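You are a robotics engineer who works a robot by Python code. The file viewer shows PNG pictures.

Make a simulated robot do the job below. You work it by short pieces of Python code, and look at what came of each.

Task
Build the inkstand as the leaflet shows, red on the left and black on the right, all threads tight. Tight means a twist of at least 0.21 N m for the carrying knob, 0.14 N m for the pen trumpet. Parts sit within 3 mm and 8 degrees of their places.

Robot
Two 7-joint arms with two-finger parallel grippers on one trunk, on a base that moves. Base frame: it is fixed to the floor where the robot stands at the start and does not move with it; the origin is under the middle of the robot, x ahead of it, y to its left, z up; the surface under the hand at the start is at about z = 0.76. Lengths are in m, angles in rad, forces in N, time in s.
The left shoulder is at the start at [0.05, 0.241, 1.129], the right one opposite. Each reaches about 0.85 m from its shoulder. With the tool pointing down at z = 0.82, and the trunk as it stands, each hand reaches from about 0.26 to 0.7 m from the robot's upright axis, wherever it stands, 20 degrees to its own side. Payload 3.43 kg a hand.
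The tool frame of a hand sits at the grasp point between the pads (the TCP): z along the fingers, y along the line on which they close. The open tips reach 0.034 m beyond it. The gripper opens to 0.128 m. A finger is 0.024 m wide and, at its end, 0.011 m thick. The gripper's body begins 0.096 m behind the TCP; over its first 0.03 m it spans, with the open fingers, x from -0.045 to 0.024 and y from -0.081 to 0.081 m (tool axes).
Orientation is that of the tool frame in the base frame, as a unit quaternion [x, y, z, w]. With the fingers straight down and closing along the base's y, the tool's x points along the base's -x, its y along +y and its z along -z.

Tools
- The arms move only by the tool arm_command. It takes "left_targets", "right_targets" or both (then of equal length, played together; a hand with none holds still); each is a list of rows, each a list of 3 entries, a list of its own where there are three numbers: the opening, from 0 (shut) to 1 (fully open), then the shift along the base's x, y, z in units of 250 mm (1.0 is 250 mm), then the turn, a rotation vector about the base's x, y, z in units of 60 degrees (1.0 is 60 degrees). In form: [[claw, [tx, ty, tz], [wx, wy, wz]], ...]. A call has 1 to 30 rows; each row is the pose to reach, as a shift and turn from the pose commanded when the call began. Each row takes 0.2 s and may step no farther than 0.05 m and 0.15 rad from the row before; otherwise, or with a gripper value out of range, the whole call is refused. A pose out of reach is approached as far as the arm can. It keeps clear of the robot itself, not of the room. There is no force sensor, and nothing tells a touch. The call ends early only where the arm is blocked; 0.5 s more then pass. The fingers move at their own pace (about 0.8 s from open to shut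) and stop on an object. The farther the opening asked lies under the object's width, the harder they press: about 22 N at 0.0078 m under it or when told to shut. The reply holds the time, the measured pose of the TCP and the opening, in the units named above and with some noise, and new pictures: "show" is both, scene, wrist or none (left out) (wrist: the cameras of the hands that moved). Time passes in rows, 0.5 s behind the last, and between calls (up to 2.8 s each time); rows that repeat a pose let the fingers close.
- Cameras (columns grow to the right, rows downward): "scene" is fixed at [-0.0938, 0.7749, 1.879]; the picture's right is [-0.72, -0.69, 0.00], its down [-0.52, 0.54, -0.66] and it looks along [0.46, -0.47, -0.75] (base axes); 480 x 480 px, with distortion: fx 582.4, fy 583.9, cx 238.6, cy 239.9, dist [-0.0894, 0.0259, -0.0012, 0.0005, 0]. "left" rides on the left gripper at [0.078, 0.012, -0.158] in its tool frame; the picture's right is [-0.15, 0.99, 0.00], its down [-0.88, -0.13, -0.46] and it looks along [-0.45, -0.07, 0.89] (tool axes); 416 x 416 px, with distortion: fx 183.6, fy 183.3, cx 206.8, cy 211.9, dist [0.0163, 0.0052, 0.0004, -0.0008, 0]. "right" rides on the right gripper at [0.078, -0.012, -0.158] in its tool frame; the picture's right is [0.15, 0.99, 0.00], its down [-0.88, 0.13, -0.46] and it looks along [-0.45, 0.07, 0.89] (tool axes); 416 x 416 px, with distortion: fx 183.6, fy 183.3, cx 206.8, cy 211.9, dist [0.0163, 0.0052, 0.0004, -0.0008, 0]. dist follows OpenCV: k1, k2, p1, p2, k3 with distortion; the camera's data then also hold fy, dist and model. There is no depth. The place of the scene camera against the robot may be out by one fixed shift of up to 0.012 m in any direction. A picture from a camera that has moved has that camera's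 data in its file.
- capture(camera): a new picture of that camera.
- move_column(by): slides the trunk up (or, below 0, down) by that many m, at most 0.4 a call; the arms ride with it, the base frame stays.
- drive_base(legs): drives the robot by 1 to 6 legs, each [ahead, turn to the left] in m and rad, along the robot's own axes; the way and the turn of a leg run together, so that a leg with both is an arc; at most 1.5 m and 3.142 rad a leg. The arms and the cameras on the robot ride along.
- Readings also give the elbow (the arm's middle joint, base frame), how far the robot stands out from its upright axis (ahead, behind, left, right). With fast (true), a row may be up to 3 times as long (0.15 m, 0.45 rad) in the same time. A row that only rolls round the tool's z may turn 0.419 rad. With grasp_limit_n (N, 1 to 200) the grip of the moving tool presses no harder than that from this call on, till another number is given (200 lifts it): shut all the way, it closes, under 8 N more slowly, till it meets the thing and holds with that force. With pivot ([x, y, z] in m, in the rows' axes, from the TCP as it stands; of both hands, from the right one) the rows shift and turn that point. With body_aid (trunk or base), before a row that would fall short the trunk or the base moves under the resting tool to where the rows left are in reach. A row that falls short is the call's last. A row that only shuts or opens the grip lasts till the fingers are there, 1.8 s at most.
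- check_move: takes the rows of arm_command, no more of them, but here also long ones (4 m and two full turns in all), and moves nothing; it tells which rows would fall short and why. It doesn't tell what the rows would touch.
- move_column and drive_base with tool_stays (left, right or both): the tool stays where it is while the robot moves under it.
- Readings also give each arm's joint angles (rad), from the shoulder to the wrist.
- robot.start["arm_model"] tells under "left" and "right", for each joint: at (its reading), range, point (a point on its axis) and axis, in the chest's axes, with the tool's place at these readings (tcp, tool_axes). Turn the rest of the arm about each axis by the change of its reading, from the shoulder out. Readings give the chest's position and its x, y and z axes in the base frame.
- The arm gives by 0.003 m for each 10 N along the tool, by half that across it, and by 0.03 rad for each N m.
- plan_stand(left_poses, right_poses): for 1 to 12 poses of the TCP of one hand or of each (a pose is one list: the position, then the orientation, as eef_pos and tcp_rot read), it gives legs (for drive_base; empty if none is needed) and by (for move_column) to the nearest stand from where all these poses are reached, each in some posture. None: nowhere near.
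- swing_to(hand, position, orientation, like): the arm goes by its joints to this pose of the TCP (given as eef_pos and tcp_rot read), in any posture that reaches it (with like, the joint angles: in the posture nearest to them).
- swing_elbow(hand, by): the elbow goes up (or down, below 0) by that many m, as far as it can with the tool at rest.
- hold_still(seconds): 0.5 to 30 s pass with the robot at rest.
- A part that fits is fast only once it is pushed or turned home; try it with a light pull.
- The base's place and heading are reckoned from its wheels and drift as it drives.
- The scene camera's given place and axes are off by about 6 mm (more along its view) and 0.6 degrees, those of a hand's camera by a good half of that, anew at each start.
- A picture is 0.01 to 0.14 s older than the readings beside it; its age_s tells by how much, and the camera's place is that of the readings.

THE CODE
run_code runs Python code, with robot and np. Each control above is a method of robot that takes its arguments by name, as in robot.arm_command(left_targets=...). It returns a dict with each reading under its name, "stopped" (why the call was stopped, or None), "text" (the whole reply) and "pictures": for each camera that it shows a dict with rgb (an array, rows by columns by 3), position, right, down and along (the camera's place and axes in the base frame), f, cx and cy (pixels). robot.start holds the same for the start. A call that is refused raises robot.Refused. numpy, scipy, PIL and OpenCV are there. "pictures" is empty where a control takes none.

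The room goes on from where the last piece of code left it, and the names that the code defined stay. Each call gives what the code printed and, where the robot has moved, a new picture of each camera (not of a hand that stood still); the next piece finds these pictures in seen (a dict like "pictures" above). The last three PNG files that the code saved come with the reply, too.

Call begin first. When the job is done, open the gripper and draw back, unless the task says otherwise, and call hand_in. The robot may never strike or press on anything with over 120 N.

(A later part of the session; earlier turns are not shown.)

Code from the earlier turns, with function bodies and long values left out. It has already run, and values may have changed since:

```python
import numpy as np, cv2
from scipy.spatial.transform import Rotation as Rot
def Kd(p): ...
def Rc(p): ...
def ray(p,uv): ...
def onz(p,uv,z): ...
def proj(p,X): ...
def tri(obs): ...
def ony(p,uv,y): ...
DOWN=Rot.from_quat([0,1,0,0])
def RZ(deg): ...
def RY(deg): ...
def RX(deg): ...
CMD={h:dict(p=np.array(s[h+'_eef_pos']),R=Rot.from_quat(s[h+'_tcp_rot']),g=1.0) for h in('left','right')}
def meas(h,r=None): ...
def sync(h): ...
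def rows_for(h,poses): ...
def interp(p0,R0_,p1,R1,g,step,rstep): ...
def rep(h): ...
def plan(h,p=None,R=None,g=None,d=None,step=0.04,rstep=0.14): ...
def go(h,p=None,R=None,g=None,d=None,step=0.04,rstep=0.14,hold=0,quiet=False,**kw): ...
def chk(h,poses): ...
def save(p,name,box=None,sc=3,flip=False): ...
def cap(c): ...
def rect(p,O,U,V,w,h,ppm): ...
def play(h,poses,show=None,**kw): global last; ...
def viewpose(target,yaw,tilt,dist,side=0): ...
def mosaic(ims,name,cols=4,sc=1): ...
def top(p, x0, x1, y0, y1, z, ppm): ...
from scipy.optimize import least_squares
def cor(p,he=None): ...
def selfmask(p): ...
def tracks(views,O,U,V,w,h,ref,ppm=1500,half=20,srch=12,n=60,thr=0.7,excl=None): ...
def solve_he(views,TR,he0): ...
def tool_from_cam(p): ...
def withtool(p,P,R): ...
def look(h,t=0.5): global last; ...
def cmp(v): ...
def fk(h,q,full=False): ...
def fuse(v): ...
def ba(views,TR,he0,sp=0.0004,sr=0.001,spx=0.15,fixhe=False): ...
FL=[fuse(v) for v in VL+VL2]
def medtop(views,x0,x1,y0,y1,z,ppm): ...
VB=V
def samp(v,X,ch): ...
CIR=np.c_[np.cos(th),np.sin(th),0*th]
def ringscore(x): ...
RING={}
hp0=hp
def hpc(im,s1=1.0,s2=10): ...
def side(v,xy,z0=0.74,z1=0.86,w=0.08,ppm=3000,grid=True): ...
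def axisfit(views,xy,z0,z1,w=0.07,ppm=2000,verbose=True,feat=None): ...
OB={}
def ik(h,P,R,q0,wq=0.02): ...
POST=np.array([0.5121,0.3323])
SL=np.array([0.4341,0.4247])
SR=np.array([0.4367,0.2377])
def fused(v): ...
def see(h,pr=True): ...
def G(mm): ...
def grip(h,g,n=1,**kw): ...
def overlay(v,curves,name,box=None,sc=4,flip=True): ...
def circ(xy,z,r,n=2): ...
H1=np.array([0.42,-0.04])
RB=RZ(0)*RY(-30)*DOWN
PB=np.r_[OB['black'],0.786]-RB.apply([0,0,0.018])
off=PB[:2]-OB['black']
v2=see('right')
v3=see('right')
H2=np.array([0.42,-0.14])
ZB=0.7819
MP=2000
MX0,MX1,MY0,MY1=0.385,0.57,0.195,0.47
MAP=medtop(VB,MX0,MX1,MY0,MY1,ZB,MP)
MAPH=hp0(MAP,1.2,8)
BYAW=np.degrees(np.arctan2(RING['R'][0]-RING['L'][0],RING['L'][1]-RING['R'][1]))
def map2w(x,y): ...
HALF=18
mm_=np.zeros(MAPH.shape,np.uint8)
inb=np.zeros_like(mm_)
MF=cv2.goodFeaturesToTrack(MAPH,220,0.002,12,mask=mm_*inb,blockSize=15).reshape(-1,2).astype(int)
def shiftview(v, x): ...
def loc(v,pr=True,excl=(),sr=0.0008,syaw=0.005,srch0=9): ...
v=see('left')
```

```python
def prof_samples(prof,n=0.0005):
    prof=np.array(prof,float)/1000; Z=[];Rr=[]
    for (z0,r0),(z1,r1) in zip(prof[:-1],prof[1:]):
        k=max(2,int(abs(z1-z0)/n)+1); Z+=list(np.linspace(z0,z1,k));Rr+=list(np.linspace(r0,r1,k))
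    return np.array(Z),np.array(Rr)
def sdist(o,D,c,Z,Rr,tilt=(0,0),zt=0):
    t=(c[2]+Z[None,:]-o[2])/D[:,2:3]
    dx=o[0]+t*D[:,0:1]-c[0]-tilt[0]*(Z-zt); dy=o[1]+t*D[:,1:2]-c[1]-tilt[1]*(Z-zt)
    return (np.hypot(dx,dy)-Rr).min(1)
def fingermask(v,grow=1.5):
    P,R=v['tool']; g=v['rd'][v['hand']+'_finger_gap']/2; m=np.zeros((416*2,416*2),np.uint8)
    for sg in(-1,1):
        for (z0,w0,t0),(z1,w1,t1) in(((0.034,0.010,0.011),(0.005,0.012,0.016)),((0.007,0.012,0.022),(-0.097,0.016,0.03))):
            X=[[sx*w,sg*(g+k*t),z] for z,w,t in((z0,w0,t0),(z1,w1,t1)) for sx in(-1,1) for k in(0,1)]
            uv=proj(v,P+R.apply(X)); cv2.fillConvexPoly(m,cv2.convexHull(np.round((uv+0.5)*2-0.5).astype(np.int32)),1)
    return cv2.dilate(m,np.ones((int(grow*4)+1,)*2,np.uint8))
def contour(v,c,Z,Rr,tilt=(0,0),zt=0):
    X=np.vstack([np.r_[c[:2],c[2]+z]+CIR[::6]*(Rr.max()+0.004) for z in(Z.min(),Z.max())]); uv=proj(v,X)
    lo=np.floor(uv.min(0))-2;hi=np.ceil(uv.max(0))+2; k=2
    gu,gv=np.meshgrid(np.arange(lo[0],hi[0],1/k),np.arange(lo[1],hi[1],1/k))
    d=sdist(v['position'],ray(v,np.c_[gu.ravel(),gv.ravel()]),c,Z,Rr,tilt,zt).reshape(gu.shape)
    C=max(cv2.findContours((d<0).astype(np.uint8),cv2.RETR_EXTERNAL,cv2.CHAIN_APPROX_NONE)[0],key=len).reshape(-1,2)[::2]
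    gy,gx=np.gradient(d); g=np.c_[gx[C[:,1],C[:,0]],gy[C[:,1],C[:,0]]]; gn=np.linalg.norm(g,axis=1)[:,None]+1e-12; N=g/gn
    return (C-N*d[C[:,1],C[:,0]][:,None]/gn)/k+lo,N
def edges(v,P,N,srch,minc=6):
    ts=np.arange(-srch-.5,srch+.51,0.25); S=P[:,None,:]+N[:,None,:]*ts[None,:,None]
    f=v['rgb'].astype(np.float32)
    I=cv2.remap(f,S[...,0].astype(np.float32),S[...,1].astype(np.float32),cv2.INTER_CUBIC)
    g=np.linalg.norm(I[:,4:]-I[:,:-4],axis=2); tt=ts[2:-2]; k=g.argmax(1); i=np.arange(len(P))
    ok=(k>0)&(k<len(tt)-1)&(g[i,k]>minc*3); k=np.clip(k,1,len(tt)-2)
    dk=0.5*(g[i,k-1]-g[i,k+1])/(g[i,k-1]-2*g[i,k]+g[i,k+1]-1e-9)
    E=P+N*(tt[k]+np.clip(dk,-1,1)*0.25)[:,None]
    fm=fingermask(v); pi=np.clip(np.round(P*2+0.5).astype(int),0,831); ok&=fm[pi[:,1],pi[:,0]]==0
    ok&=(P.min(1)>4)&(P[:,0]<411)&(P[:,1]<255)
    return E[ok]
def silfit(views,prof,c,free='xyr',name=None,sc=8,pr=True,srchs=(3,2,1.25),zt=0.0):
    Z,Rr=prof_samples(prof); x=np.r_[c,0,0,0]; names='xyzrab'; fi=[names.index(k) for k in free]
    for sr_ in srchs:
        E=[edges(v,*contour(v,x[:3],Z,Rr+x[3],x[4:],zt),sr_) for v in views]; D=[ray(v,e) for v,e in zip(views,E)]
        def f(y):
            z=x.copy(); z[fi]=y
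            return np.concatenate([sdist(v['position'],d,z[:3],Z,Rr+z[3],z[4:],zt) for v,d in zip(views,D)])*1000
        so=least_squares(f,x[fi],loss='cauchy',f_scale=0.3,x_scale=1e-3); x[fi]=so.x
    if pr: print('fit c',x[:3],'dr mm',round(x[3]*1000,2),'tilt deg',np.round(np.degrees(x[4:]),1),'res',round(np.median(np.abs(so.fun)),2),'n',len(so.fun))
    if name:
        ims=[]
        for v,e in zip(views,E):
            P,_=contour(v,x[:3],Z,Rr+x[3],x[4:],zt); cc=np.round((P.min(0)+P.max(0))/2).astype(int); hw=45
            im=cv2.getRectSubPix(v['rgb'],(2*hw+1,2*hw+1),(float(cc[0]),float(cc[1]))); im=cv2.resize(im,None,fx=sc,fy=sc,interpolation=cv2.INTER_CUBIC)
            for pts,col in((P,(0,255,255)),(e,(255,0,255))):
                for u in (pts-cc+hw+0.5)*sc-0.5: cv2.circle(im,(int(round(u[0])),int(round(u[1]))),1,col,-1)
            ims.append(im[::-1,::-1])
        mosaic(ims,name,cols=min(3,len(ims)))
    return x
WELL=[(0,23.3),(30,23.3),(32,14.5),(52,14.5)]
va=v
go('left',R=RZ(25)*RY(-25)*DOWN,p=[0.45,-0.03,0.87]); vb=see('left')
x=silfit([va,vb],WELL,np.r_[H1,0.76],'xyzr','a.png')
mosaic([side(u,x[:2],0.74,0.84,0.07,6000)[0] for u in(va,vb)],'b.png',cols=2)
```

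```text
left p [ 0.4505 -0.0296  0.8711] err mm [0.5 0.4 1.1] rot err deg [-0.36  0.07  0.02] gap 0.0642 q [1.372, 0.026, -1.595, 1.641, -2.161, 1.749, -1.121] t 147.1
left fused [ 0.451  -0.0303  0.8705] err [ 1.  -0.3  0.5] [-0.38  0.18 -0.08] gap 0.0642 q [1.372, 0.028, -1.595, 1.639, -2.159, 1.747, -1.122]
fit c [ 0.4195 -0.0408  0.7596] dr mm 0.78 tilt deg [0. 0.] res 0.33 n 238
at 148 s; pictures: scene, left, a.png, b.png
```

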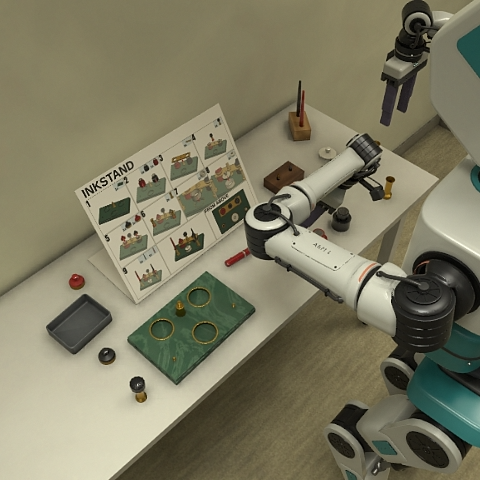

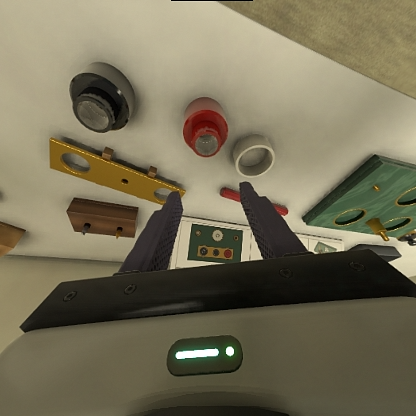

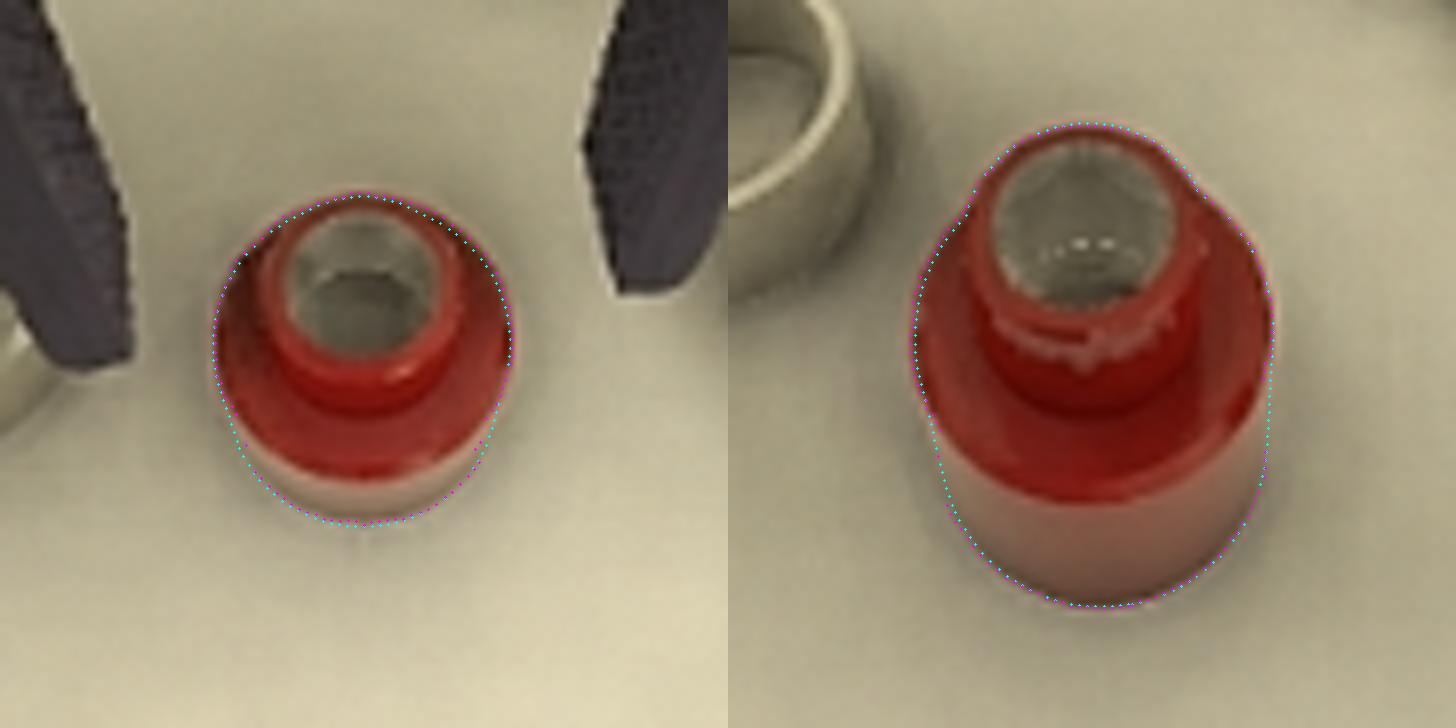

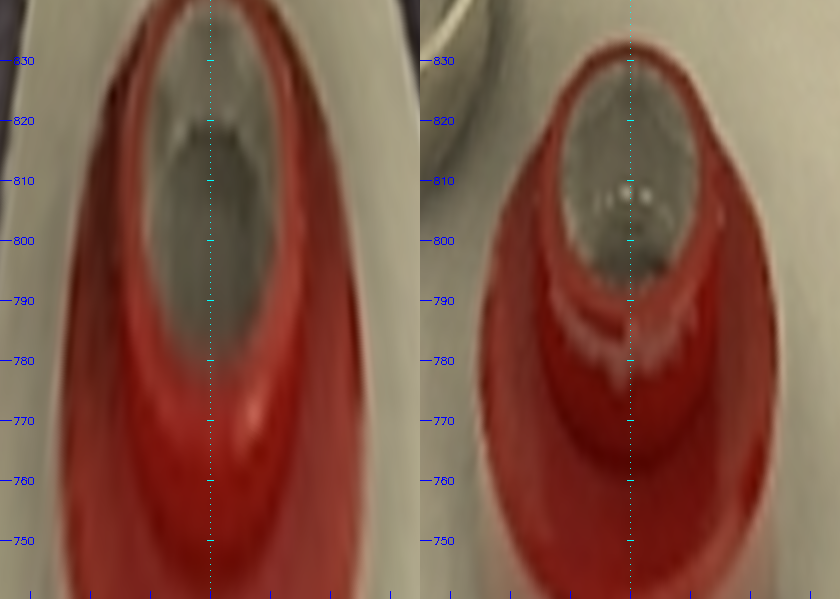

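```python
def correct(h,v,P,R,gain=1.0,z=True,rot=True,**kw):
    p,r=v['tool']; d=(np.array(P)-p)*gain
    if not z: d[2]=0
    dR=Rot.from_rotvec((R*r.inv()).as_rotvec()*(gain if rot else 0))
    return go(h,CMD[h]['p']+d,dR*CMD[h]['R'],quiet=True,**kw)
def intool(v,X): P,R=v['tool']; return R.inv().apply(np.array(X)-P)
cR=x[:2]
go('left',np.r_[cR,0.86],DOWN,quiet=True); v=see('left'); correct('left',v,np.r_[cR,0.86],DOWN)
go('left',d=[0,0,-0.054],step=0.015,quiet=True); v=see('left')
x=silfit([v],WELL,np.r_[cR,0.76],'xyr'); print('in tool',intool(v,x[:3])*1000)
correct('left',v,np.r_[x[:2],0.806],DOWN)
v=see('left'); x=silfit([v],WELL,np.r_[cR,0.76],'xyr','a.png'); print('in tool',intool(v,x[:3])*1000)
```

```text
left fused [ 0.4203 -0.0414  0.8614] err [ 0.9 -0.6  1.4] [-0.07  0.37 -0.19] gap 0.0642 q [1.321, 0.096, -1.459, 1.52, -1.817, 1.642, -1.744]
left fused [ 0.4192 -0.0408  0.8046] err [ 0.6 -0.6 -0. ] [-0.16  0.23 -0.09] gap 0.0642 q [1.243, 0.096, -1.536, 1.48, -1.899, 1.541, -1.758]
fit c [ 0.419  -0.0407  0.76  ] dr mm 0.82 tilt deg [0. 0.] res 0.16 n 121
in tool [ 0.3232  0.1811 44.5752]
left fused [ 0.4195 -0.0401  0.8072] err [ 1.1 -0.   1.2] [-0.24  0.1   0.04] gap 0.0642 q [1.246, 0.096, -1.534, 1.482, -1.895, 1.545, -1.756]
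fit c [ 0.4194 -0.0402  0.76  ] dr mm 0.93 tilt deg [0. 0.] res 0.18 n 124
in tool [ 0.2051  0.049  47.2155]
at 153 s; pictures: scene, left, a.png
```

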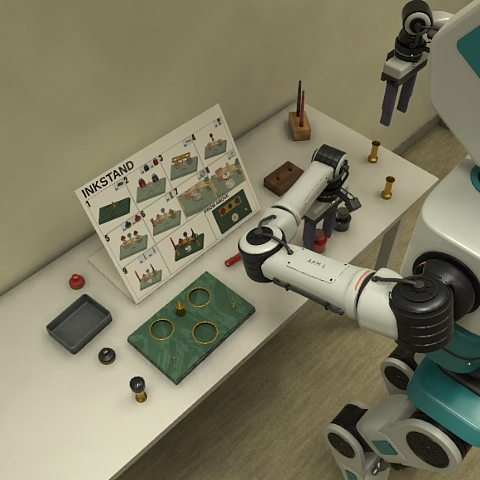

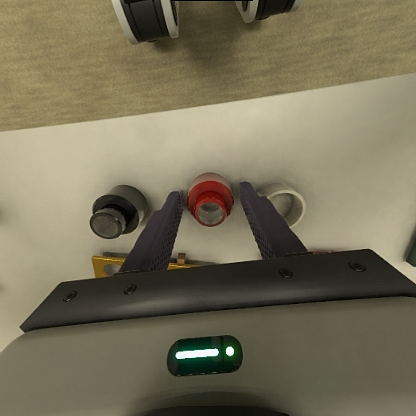

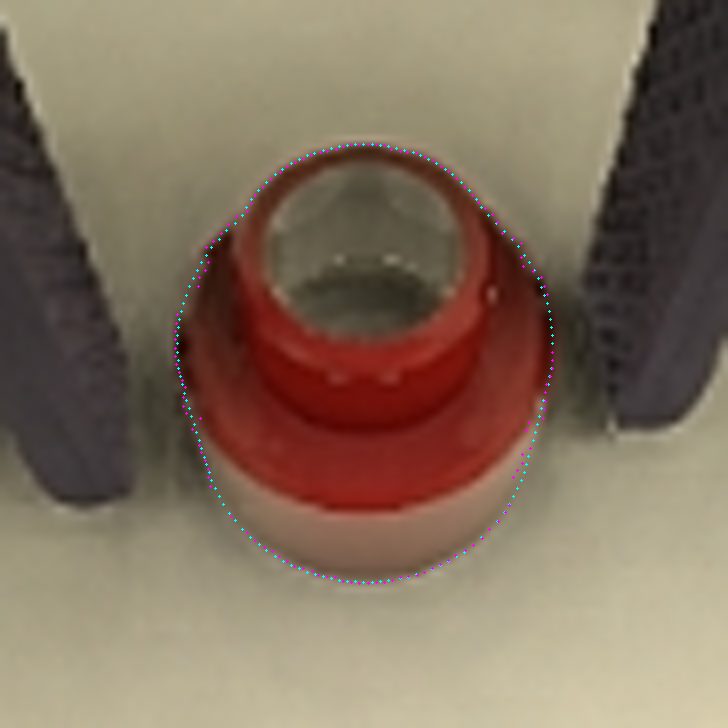

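```python
grip('left',G(51)); grip('left',0)
v=see('left'); x=silfit([v],WELL,x[:3],'xyr'); t0=intool(v,x[:3]); print('in tool',t0*1000)
go('left',d=[0,0,0.09],step=0.015,quiet=True)
v=see('left'); P,R=v['tool']; x=silfit([v],WELL,P+R.apply(t0),'xyr','a.png'); t1=intool(v,x[:3]); print('in tool',t1*1000)
go('left',np.r_[RING['L'][:2],0.896],DOWN,step=0.025,quiet=True)
go('left',np.r_[RING['L'][:2],0.84],DOWN,step=0.015,quiet=True)
v=loc(see('left')); P,R=v['tool']; print('bottom',P+R.apply(t1),'off mm',(P+R.apply(t1)-RING['L'][:3])*1000)
overlay(v,[circ(RING[k],0.782,RING[k][3]) for k in 'LRF'],'b.png',box=(80,60,320,260),sc=5)
```

```text
gap 0.0509
gap 0.0461
left fused [ 0.4193 -0.0402  0.8073] err [ 0.9 -0.1  1.3] [-0.26  0.09  0.01] gap 0.0461 q [1.246, 0.096, -1.534, 1.484, -1.895, 1.545, -1.756]
fit c [ 0.4193 -0.0401  0.76  ] dr mm 0.87 tilt deg [0. 0.] res 0.11 n 85
in tool [ 0.1396  0.1609 47.2801]
left fused [ 0.4198 -0.0401  0.8957] err [ 1.4  0.  -0.3] [-0.26  0.11  0.12] gap 0.0461 q [1.363, 0.098, -1.412, 1.548, -1.784, 1.7, -1.719]
fit c [ 0.4199 -0.04    0.8484] dr mm 0.89 tilt deg [0. 0.] res 0.14 n 74
in tool [ 0.0209  0.1906 47.2803]
left fused [0.5118 0.3913 0.8408] err [0.6 0.7 0.8] [0.03 0.08 0.18] gap 0.0461 q [1.241, 0.988, -1.337, 1.401, -1.74, 1.499, -2.74]
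loc n 168 res px 0.09 shift mm [ 0.22 -0.35 -0.54] deg [ 0.01 -0.   -0.04] tool [0.512  0.391  0.8402]
bottom [0.512  0.3912 0.793 ] off mm [ 0.777   0.5263 11.1887]
at 163 s; pictures: scene, left, a.png, b.png
```

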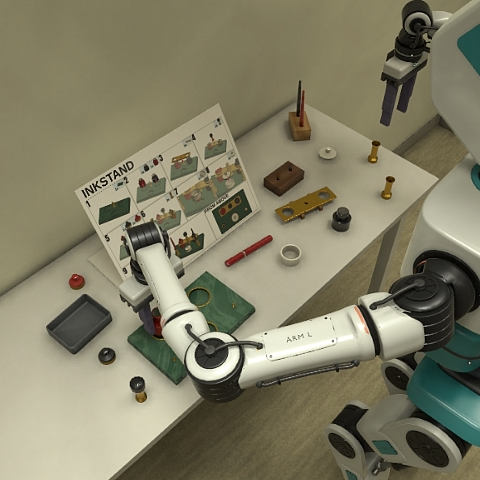

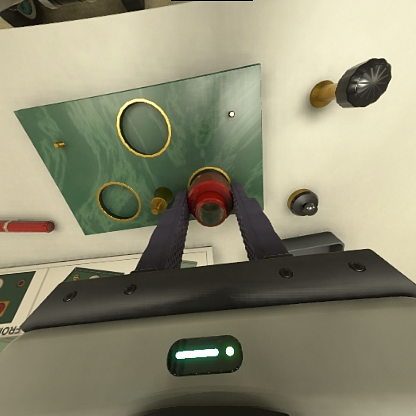

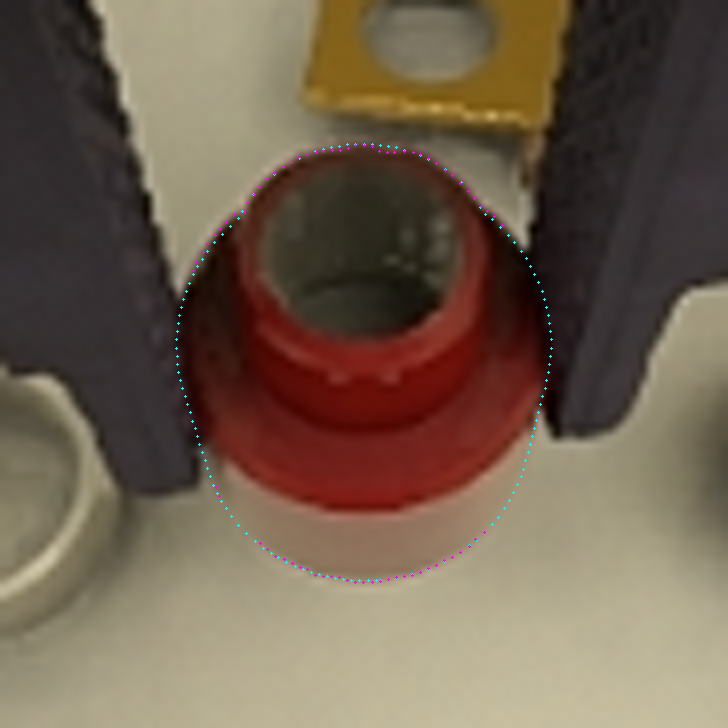

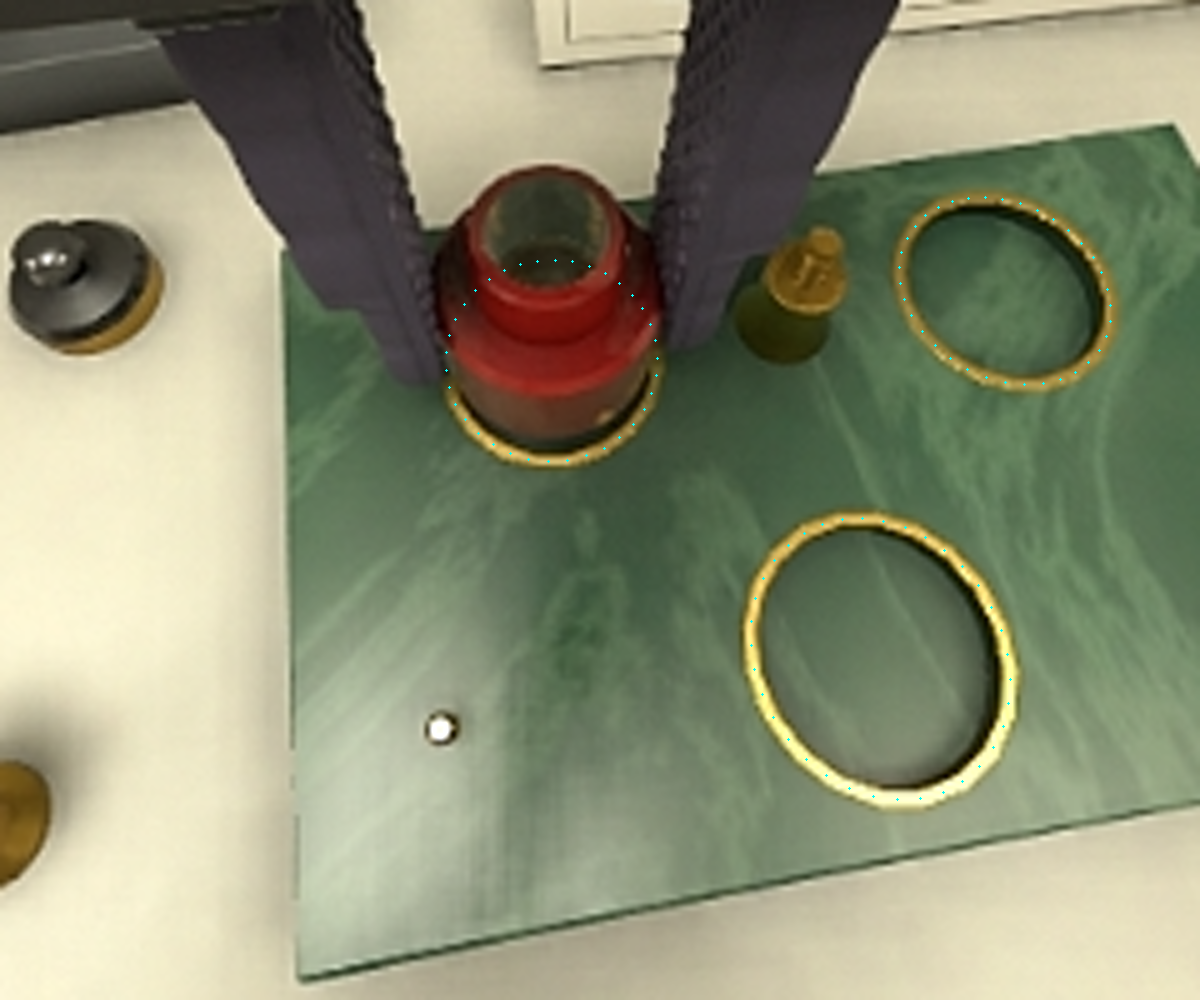

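```python
def servo(t,target,R,tol=0.00025,n=5,h='left',excl=(),ztol=0.0008):
    for i in range(n):
        v=loc(see(h,False),False,excl); P,Rm=v['tool']; e=P+Rm.apply(t)-np.array(target); er=np.degrees((Rm*R.inv()).as_rotvec())
        print('  servo e mm',np.round(e*1000,2),'rot',np.round(er,2))
        if np.linalg.norm(e[:2])<tol and abs(e[2])<ztol and np.abs(er).max()<0.35 or i==n-1: return v
        correct(h,v,np.array(target)-R.apply(t),R,gain=0.9,step=0.01)
def lower(t,target,dzs,h='left',excl=()):
    out=[]
    for dz in dzs:
        go(h,d=[0,0,-dz],step=0.002,quiet=True)
        v=loc(see(h,False),False,excl); P,Rm=v['tool']; b=P+Rm.apply(t)
        print('  z',round(b[2],4),'xy e mm',np.round((b[:2]-np.array(target)[:2])*1000,2),'tool-cmd',np.round((P-CMD[h]['p'])*1000,1),np.round(np.degrees((Rm*CMD[h]['R'].inv()).as_rotvec()),2),'gap',v['rd'][h+'_finger_gap']); out.append(v)
    return out
def crops(vs,name,box=(140,130,280,270),sc=4,cols=4):
    mosaic([v['rgb'][box[1]:box[3],box[0]:box[2]][::-1,::-1] for v in vs],name,cols=min(cols,len(vs)),sc=sc)
v=servo(t1,np.r_[RING['L'][:2],0.785],DOWN)
vs=lower(t1,RING['L'],[0.002,0.002,0.002,0.002])
crops([v]+vs,'a.png',cols=3)
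```

```text
servo e mm [0.79 0.64 8.03] rot [0.03 0.07 0.17]
  servo e mm [0.15 0.02 0.94] rot [0.04 0.07 0.15]
  servo e mm [ 0.14  0.01 -0.52] rot [ 0.03  0.11 -0.35]
  z 0.7832 xy e mm [ 0.14 -0.01] tool-cmd [1.2 0.3 0.5] [ 0.09  0.23 -0.07] gap 0.0461
  z 0.7808 xy e mm [ 0.1  -0.01] tool-cmd [1.2 0.3 0.1] [ 0.09  0.24 -0.05] gap 0.0461
  z 0.7789 xy e mm [0.23 0.05] tool-cmd [1.3 0.4 0.3] [ 0.12  0.2  -0.07] gap 0.0461
  z 0.777 xy e mm [0.32 0.08] tool-cmd [1.4 0.4 0.3] [ 0.12  0.25 -0.08] gap 0.0461
at 170 s; pictures: scene, left, a.png
```

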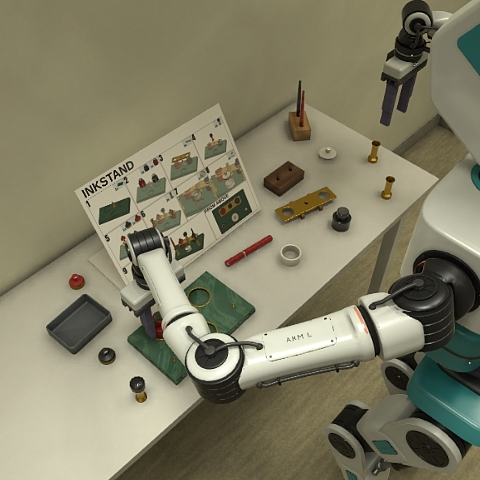

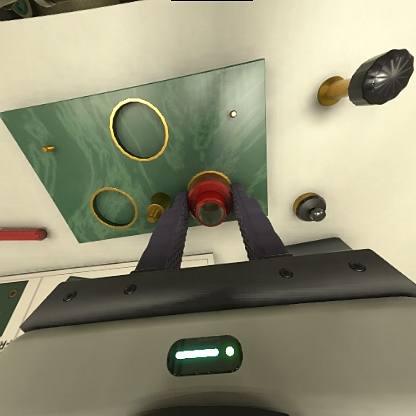

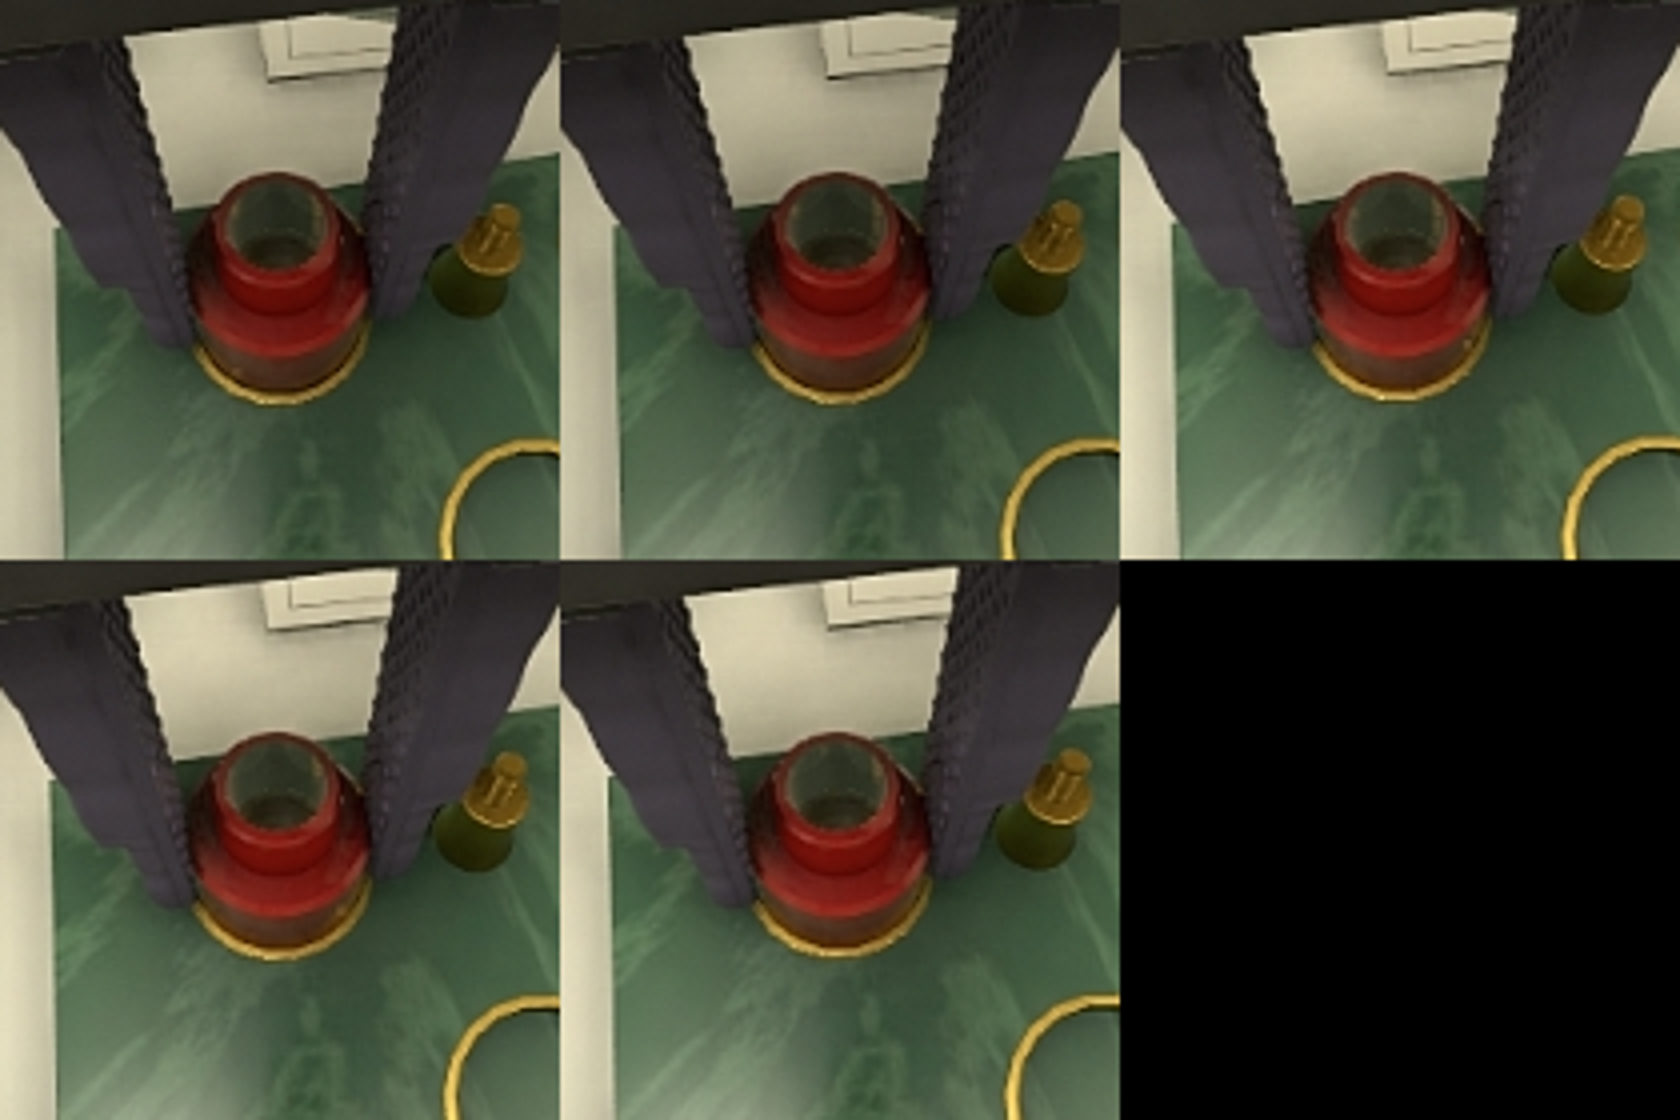

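```python
vs=lower(t1,RING['L'],[0.001,0.001,0.001,0.001])
for v in vs:
    P,R=v['tool']; x=silfit([v],WELL,P+R.apply(t1),'xy',pr=False); print(intool(v,x[:3])*1000)
```

```text
z 0.7756 xy e mm [0.29 0.09] tool-cmd [ 1.3  0.4 -0. ] [ 0.1   0.22 -0.06] gap 0.0461
  z 0.7751 xy e mm [-0.01 -0.41] tool-cmd [ 1.1 -0.1  0.5] [ 0.11  0.25 -0.07] gap 0.0461
  z 0.7738 xy e mm [ 0.01 -0.45] tool-cmd [ 1.1 -0.1  0.1] [ 0.1   0.21 -0.08] gap 0.0461
  z 0.7734 xy e mm [ 0.   -0.33] tool-cmd [ 1.  -0.   0.8] [ 0.1   0.2  -0.05] gap 0.0461
[ 0.0999  0.0535 47.2804]
[-0.387   0.0142 47.2793]
[-0.5927  0.1017 47.2794]
[-0.7175  0.2813 47.2794]
at 174 s; pictures: scene, left
```

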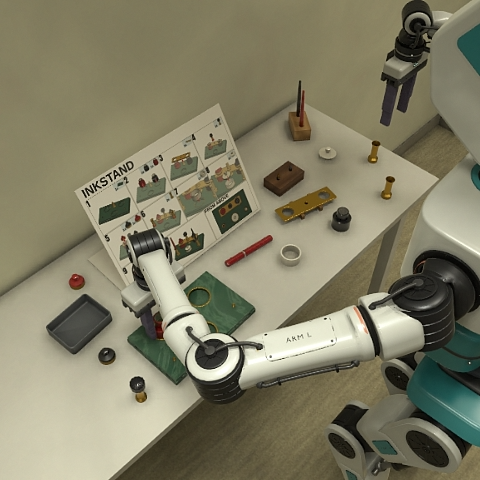

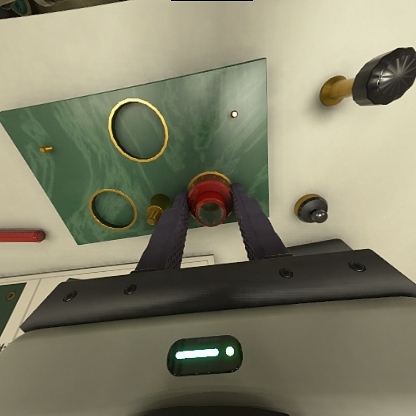

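```python
grip('left',G(53))
go('left',d=[0,0,0.03],step=0.008,quiet=True); go('left',d=[0,0,0.04],g=G(64),step=0.02,quiet=True)
EXL=[(RING['L'],0.04)]
v=loc(see('left'),excl=EXL); x=silfit([v],WELL,np.r_[RING['L'][:2],0.776],'xyr','a.png'); print((x[:2]-RING['L'][:2])*1000)
def pick_align(prof,xy,ztcp,R,zobj=0.76,g=None,above=0.055,name=None,h='left',free='xyr',tol=0.0004):
    go(h,np.r_[xy,ztcp+above],R,g=g,step=0.03,quiet=True); v=see(h,False)
    x=silfit([v],prof,np.r_[xy,zobj],free)
    correct(h,v,np.r_[x[:2],ztcp+above],R)
    go(h,d=[0,0,-above],step=0.012,quiet=True)
    for i in range(3):
        v=see(h,False); x=silfit([v],prof,x[:3],free,name,pr=False); t=intool(v,x[:3]); print('in tool',t*1000)
        if np.linalg.norm(t[:2])<tol or i==2: break
        correct(h,v,np.r_[x[:2],ztcp],R,gain=0.9)
    return v,x,t
go('left',[0.43,0.0,0.89],DOWN,quiet=True)
v,x,t=pick_align(WELL,H2,0.806,DOWN,name='b.png')
```

```text
gap 0.0531
left fused [0.5104 0.3901 0.8906] err [ 0.2 -0.   0.6] [ 0.09  0.23 -0.01] gap 0.0642 q [1.319, 1.005, -1.3, 1.44, -1.71, 1.611, -2.733]
loc n 158 res px 0.07 shift mm [ 0.55  0.08 -0.03] deg [-0.01 -0.   -0.04] tool [0.511  0.3902 0.8906]
fit c [0.511  0.3904 0.776 ] dr mm 0.79 tilt deg [0. 0.] res 0.34 n 97
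[-0.1572 -0.2999]
fit c [ 0.4189 -0.1405  0.76  ] dr mm 0.9 tilt deg [0. 0.] res 0.13 n 103
in tool [-0.3758  0.2781 46.1453]
in tool [-0.3723  0.184  46.1505]
in tool [ 0.3878 -0.5322 46.203 ]
at 186 s; pictures: scene, left, a.png, b.png
```

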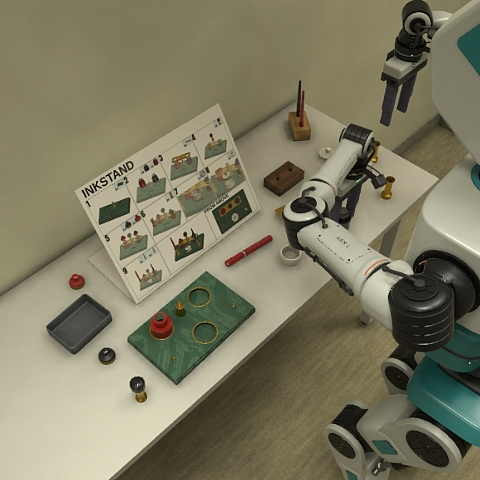

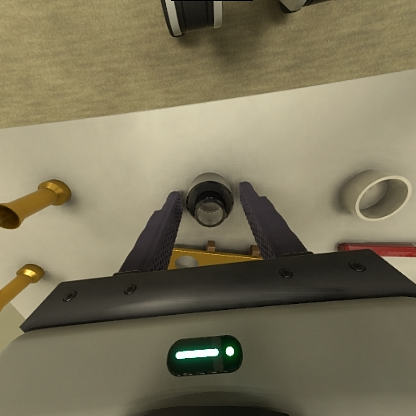

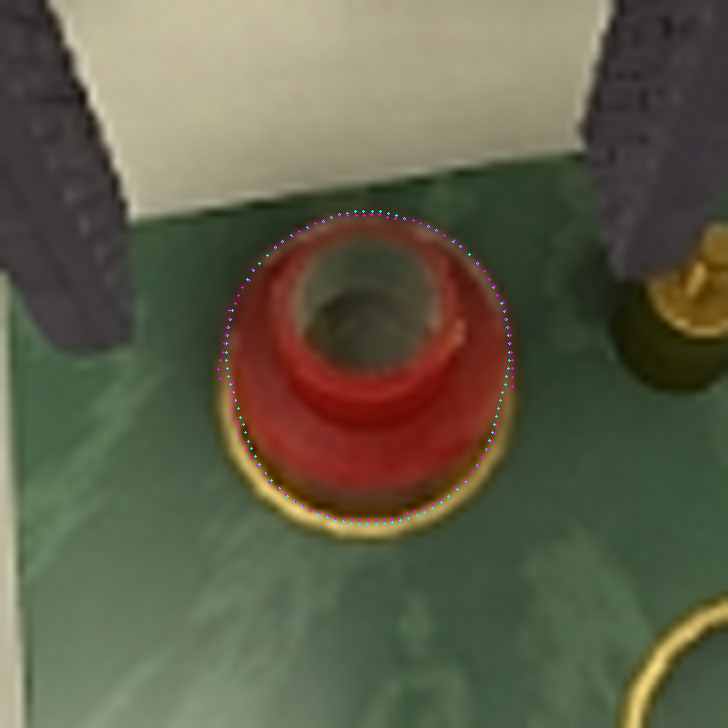

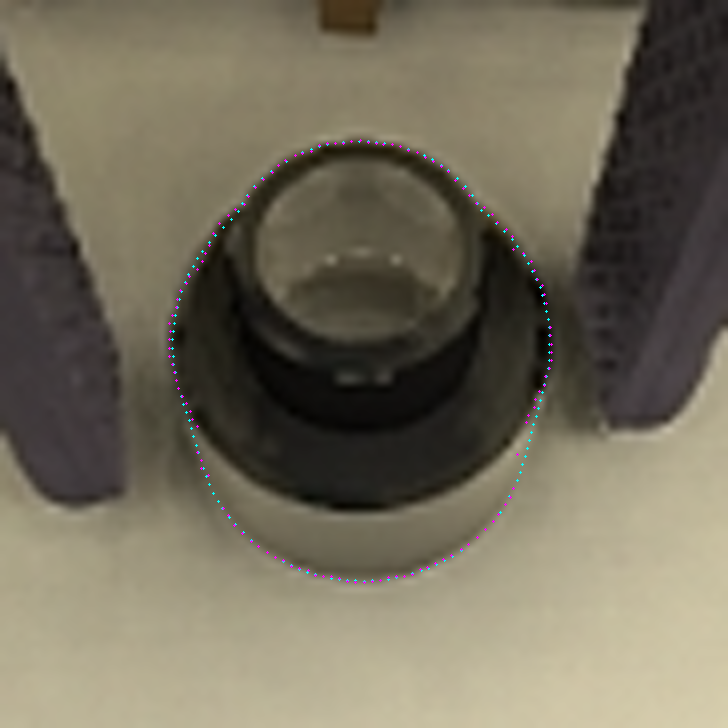

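```python
grip('left',G(51)); grip('left',0)
v=see('left'); x=silfit([v],WELL,x[:3],'xyr'); t0=intool(v,x[:3]); print('in tool',t0*1000)
go('left',d=[0,0,0.09],step=0.015,quiet=True)
v=see('left'); P,R=v['tool']; x=silfit([v],WELL,P+R.apply(t0),'xyr','a.png'); t1=intool(v,x[:3]); print('in tool',t1*1000)
t1=(t0+t1)/2
go('left',np.r_[RING['R'][:2],0.896],DOWN,step=0.025,quiet=True)
go('left',np.r_[RING['R'][:2],0.84],DOWN,step=0.015,quiet=True)
v=servo(t1,np.r_[RING['R'][:2],0.785],DOWN,excl=EXL)
crops([v],'b.png',sc=6)
```

```text
gap 0.0509
gap 0.047
left fused [ 0.4202 -0.14    0.8062] err [0.8 0.3 1.1] [-0.07  0.02  0.19] gap 0.047 q [1.25, -0.244, -1.548, 1.086, -1.895, 1.515, -1.803]
fit c [ 0.4197 -0.1399  0.76  ] dr mm 0.9 tilt deg [0. 0.] res 0.09 n 84
in tool [ 0.501   0.1247 46.1699]
left fused [ 0.4204 -0.1409  0.8955] err [ 1.  -0.6  0.4] [-0.08 -0.01  0.14] gap 0.047 q [1.396, -0.237, -1.424, 1.166, -1.805, 1.674, -1.761]
fit c [ 0.42   -0.1407  0.8493] dr mm 0.85 tilt deg [0. 0.] res 0.13 n 83
in tool [ 0.456   0.1457 46.17  ]
  servo e mm [ 0.47 -0.88  8.79] rot [0.1  0.19 0.05]
  servo e mm [ 0.29 -0.7   0.8 ] rot [-0.24 -0.11  0.07]
  servo e mm [-0.64  0.29  0.18] rot [0.11 0.22 0.05]
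  servo e mm [ 0.1  -0.41 -0.34] rot [-0.21 -0.06  0.06]
  servo e mm [0.9  0.34 0.44] rot [-0.25 -0.1   0.04]
at 200 s; pictures: scene, left, a.png, b.png
```

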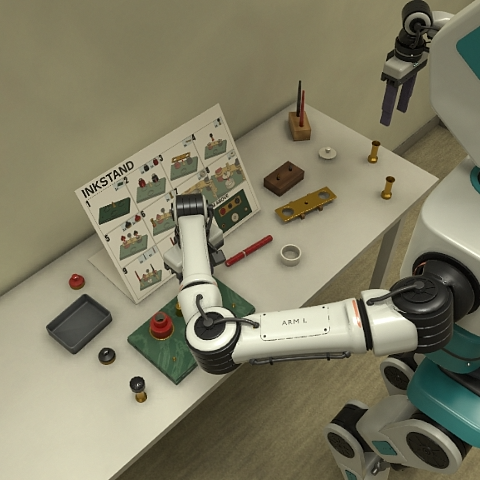

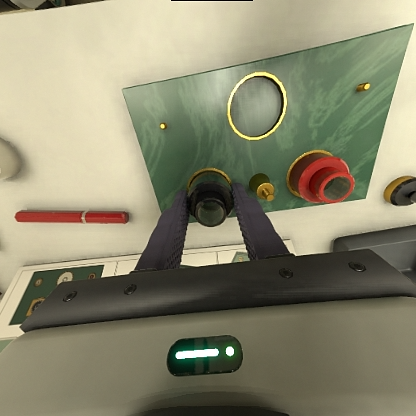

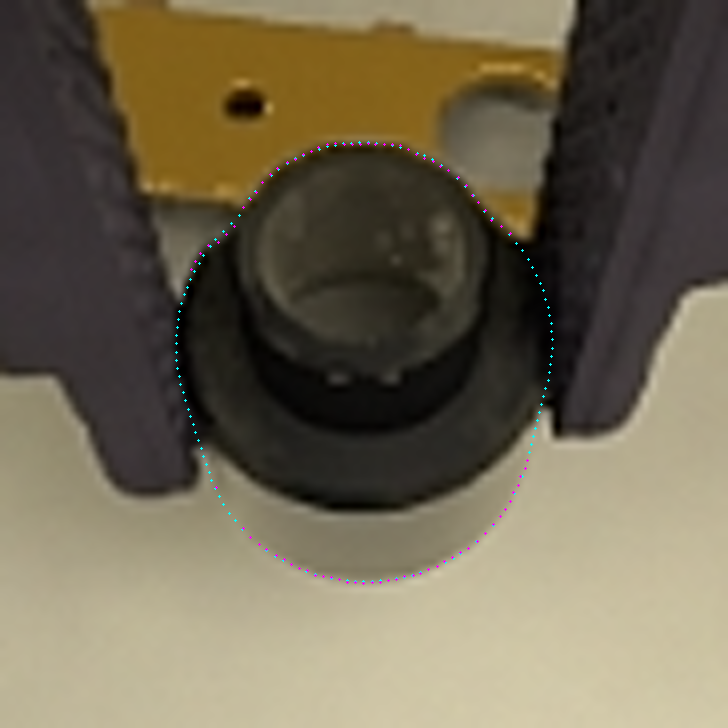

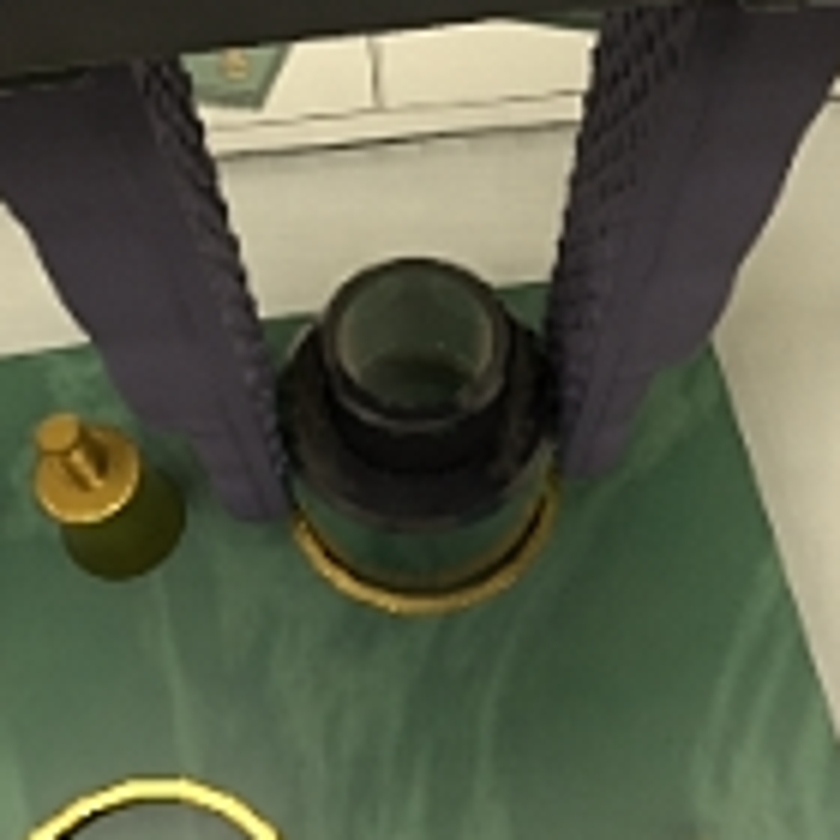

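```python
def servo(t,target,R,tol=0.0003,n=8,h='left',excl=(),ztol=0.001):
    for i in range(n):
        v=loc(see(h,False),False,excl); P,Rm=v['tool']; e=P+Rm.apply(t)-np.array(target); er=np.degrees((Rm*R.inv()).as_rotvec())
        print('  servo e mm',np.round(e*1000,2),'rot',np.round(er,2))
        if np.linalg.norm(e[:2])<tol and abs(e[2])<ztol and np.abs(er).max()<0.45 or i==n-1: return v
        d=-e*np.where(np.abs(e)>0.0015,0.9,0.55)
        dR=Rot.from_rotvec(-np.radians(er)*np.where(np.abs(er)>0.35,0.7,0))
        go(h,CMD[h]['p']+d,dR*CMD[h]['R'],quiet=True,step=0.01)
def lower(t,target,dzs,h='left',excl=(),k=0.4,prof=None):
    out=[]; e=np.zeros(2)
    for dz in dzs:
        go(h,d=np.r_[-k*e,-dz],step=0.002,quiet=True)
        v=loc(see(h,False),False,excl); P,Rm=v['tool']; b=P+Rm.apply(t); e=b[:2]-np.array(target)[:2]
        sl=''
        if prof is not None:
            try: sl=np.round((intool(v,silfit([v],prof,b,'xy',pr=False)[:3])-t)[:2]*1000,2)
            except Exception as ex: sl='?'
        print('  z',round(b[2],4),'xy e mm',np.round(e*1000,2),'tool-cmd',np.round((P-CMD[h]['p'])*1000,1),np.round(np.degrees((Rm*CMD[h]['R'].inv()).as_rotvec()),2),'gap',v['rd'][h+'_finger_gap'],'slip',sl); out.append(v)
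    return out
v=servo(t1,np.r_[RING['R'][:2],0.7845],DOWN,excl=EXL)
vs=lower(t1,RING['R'],[0.002,0.002,0.002,0.0015,0.001],excl=EXL,prof=WELL)
crops([v]+vs,'a.png',cols=3)
```

```text
servo e mm [0.88 0.28 0.87] rot [-0.22 -0.05  0.06]
  servo e mm [-0.53  0.44  0.37] rot [ 0.14  0.25 -0.42]
  servo e mm [-0.55  0.51  0.07] rot [0.08 0.24 0.07]
  servo e mm [ 0.21 -0.24  0.4 ] rot [0.06 0.24 0.06]
  servo e mm [ 0.17 -0.24  0.37] rot [0.08 0.25 0.06]
  z 0.7825 xy e mm [ 0.14 -0.23] tool-cmd [ 1.2 -1.3  0.1] [-0.1   0.45 -0.01] gap 0.047 slip [-0.7  -0.47]
  z 0.7802 xy e mm [ 0.2  -0.19] tool-cmd [ 1.4 -1.3 -0.2] [-0.13  0.51 -0.02] gap 0.047 slip [-0.91 -0.41]
  z 0.7788 xy e mm [-0.12  0.5 ] tool-cmd [ 1.  -0.7  0.4] [-0.09  0.42 -0.02] gap 0.047 slip [0.55 0.21]
  z 0.7774 xy e mm [-0.14  0.36] tool-cmd [ 1.  -0.6  0.5] [-0.11  0.44 -0.04] gap 0.047 slip [0.28 0.05]
  z 0.7761 xy e mm [-0.11  0.4 ] tool-cmd [ 1.  -0.4  0.2] [-0.13  0.47 -0.02] gap 0.047 slip [-0.17 -0.13]
at 210 s; pictures: scene, left, a.png
```

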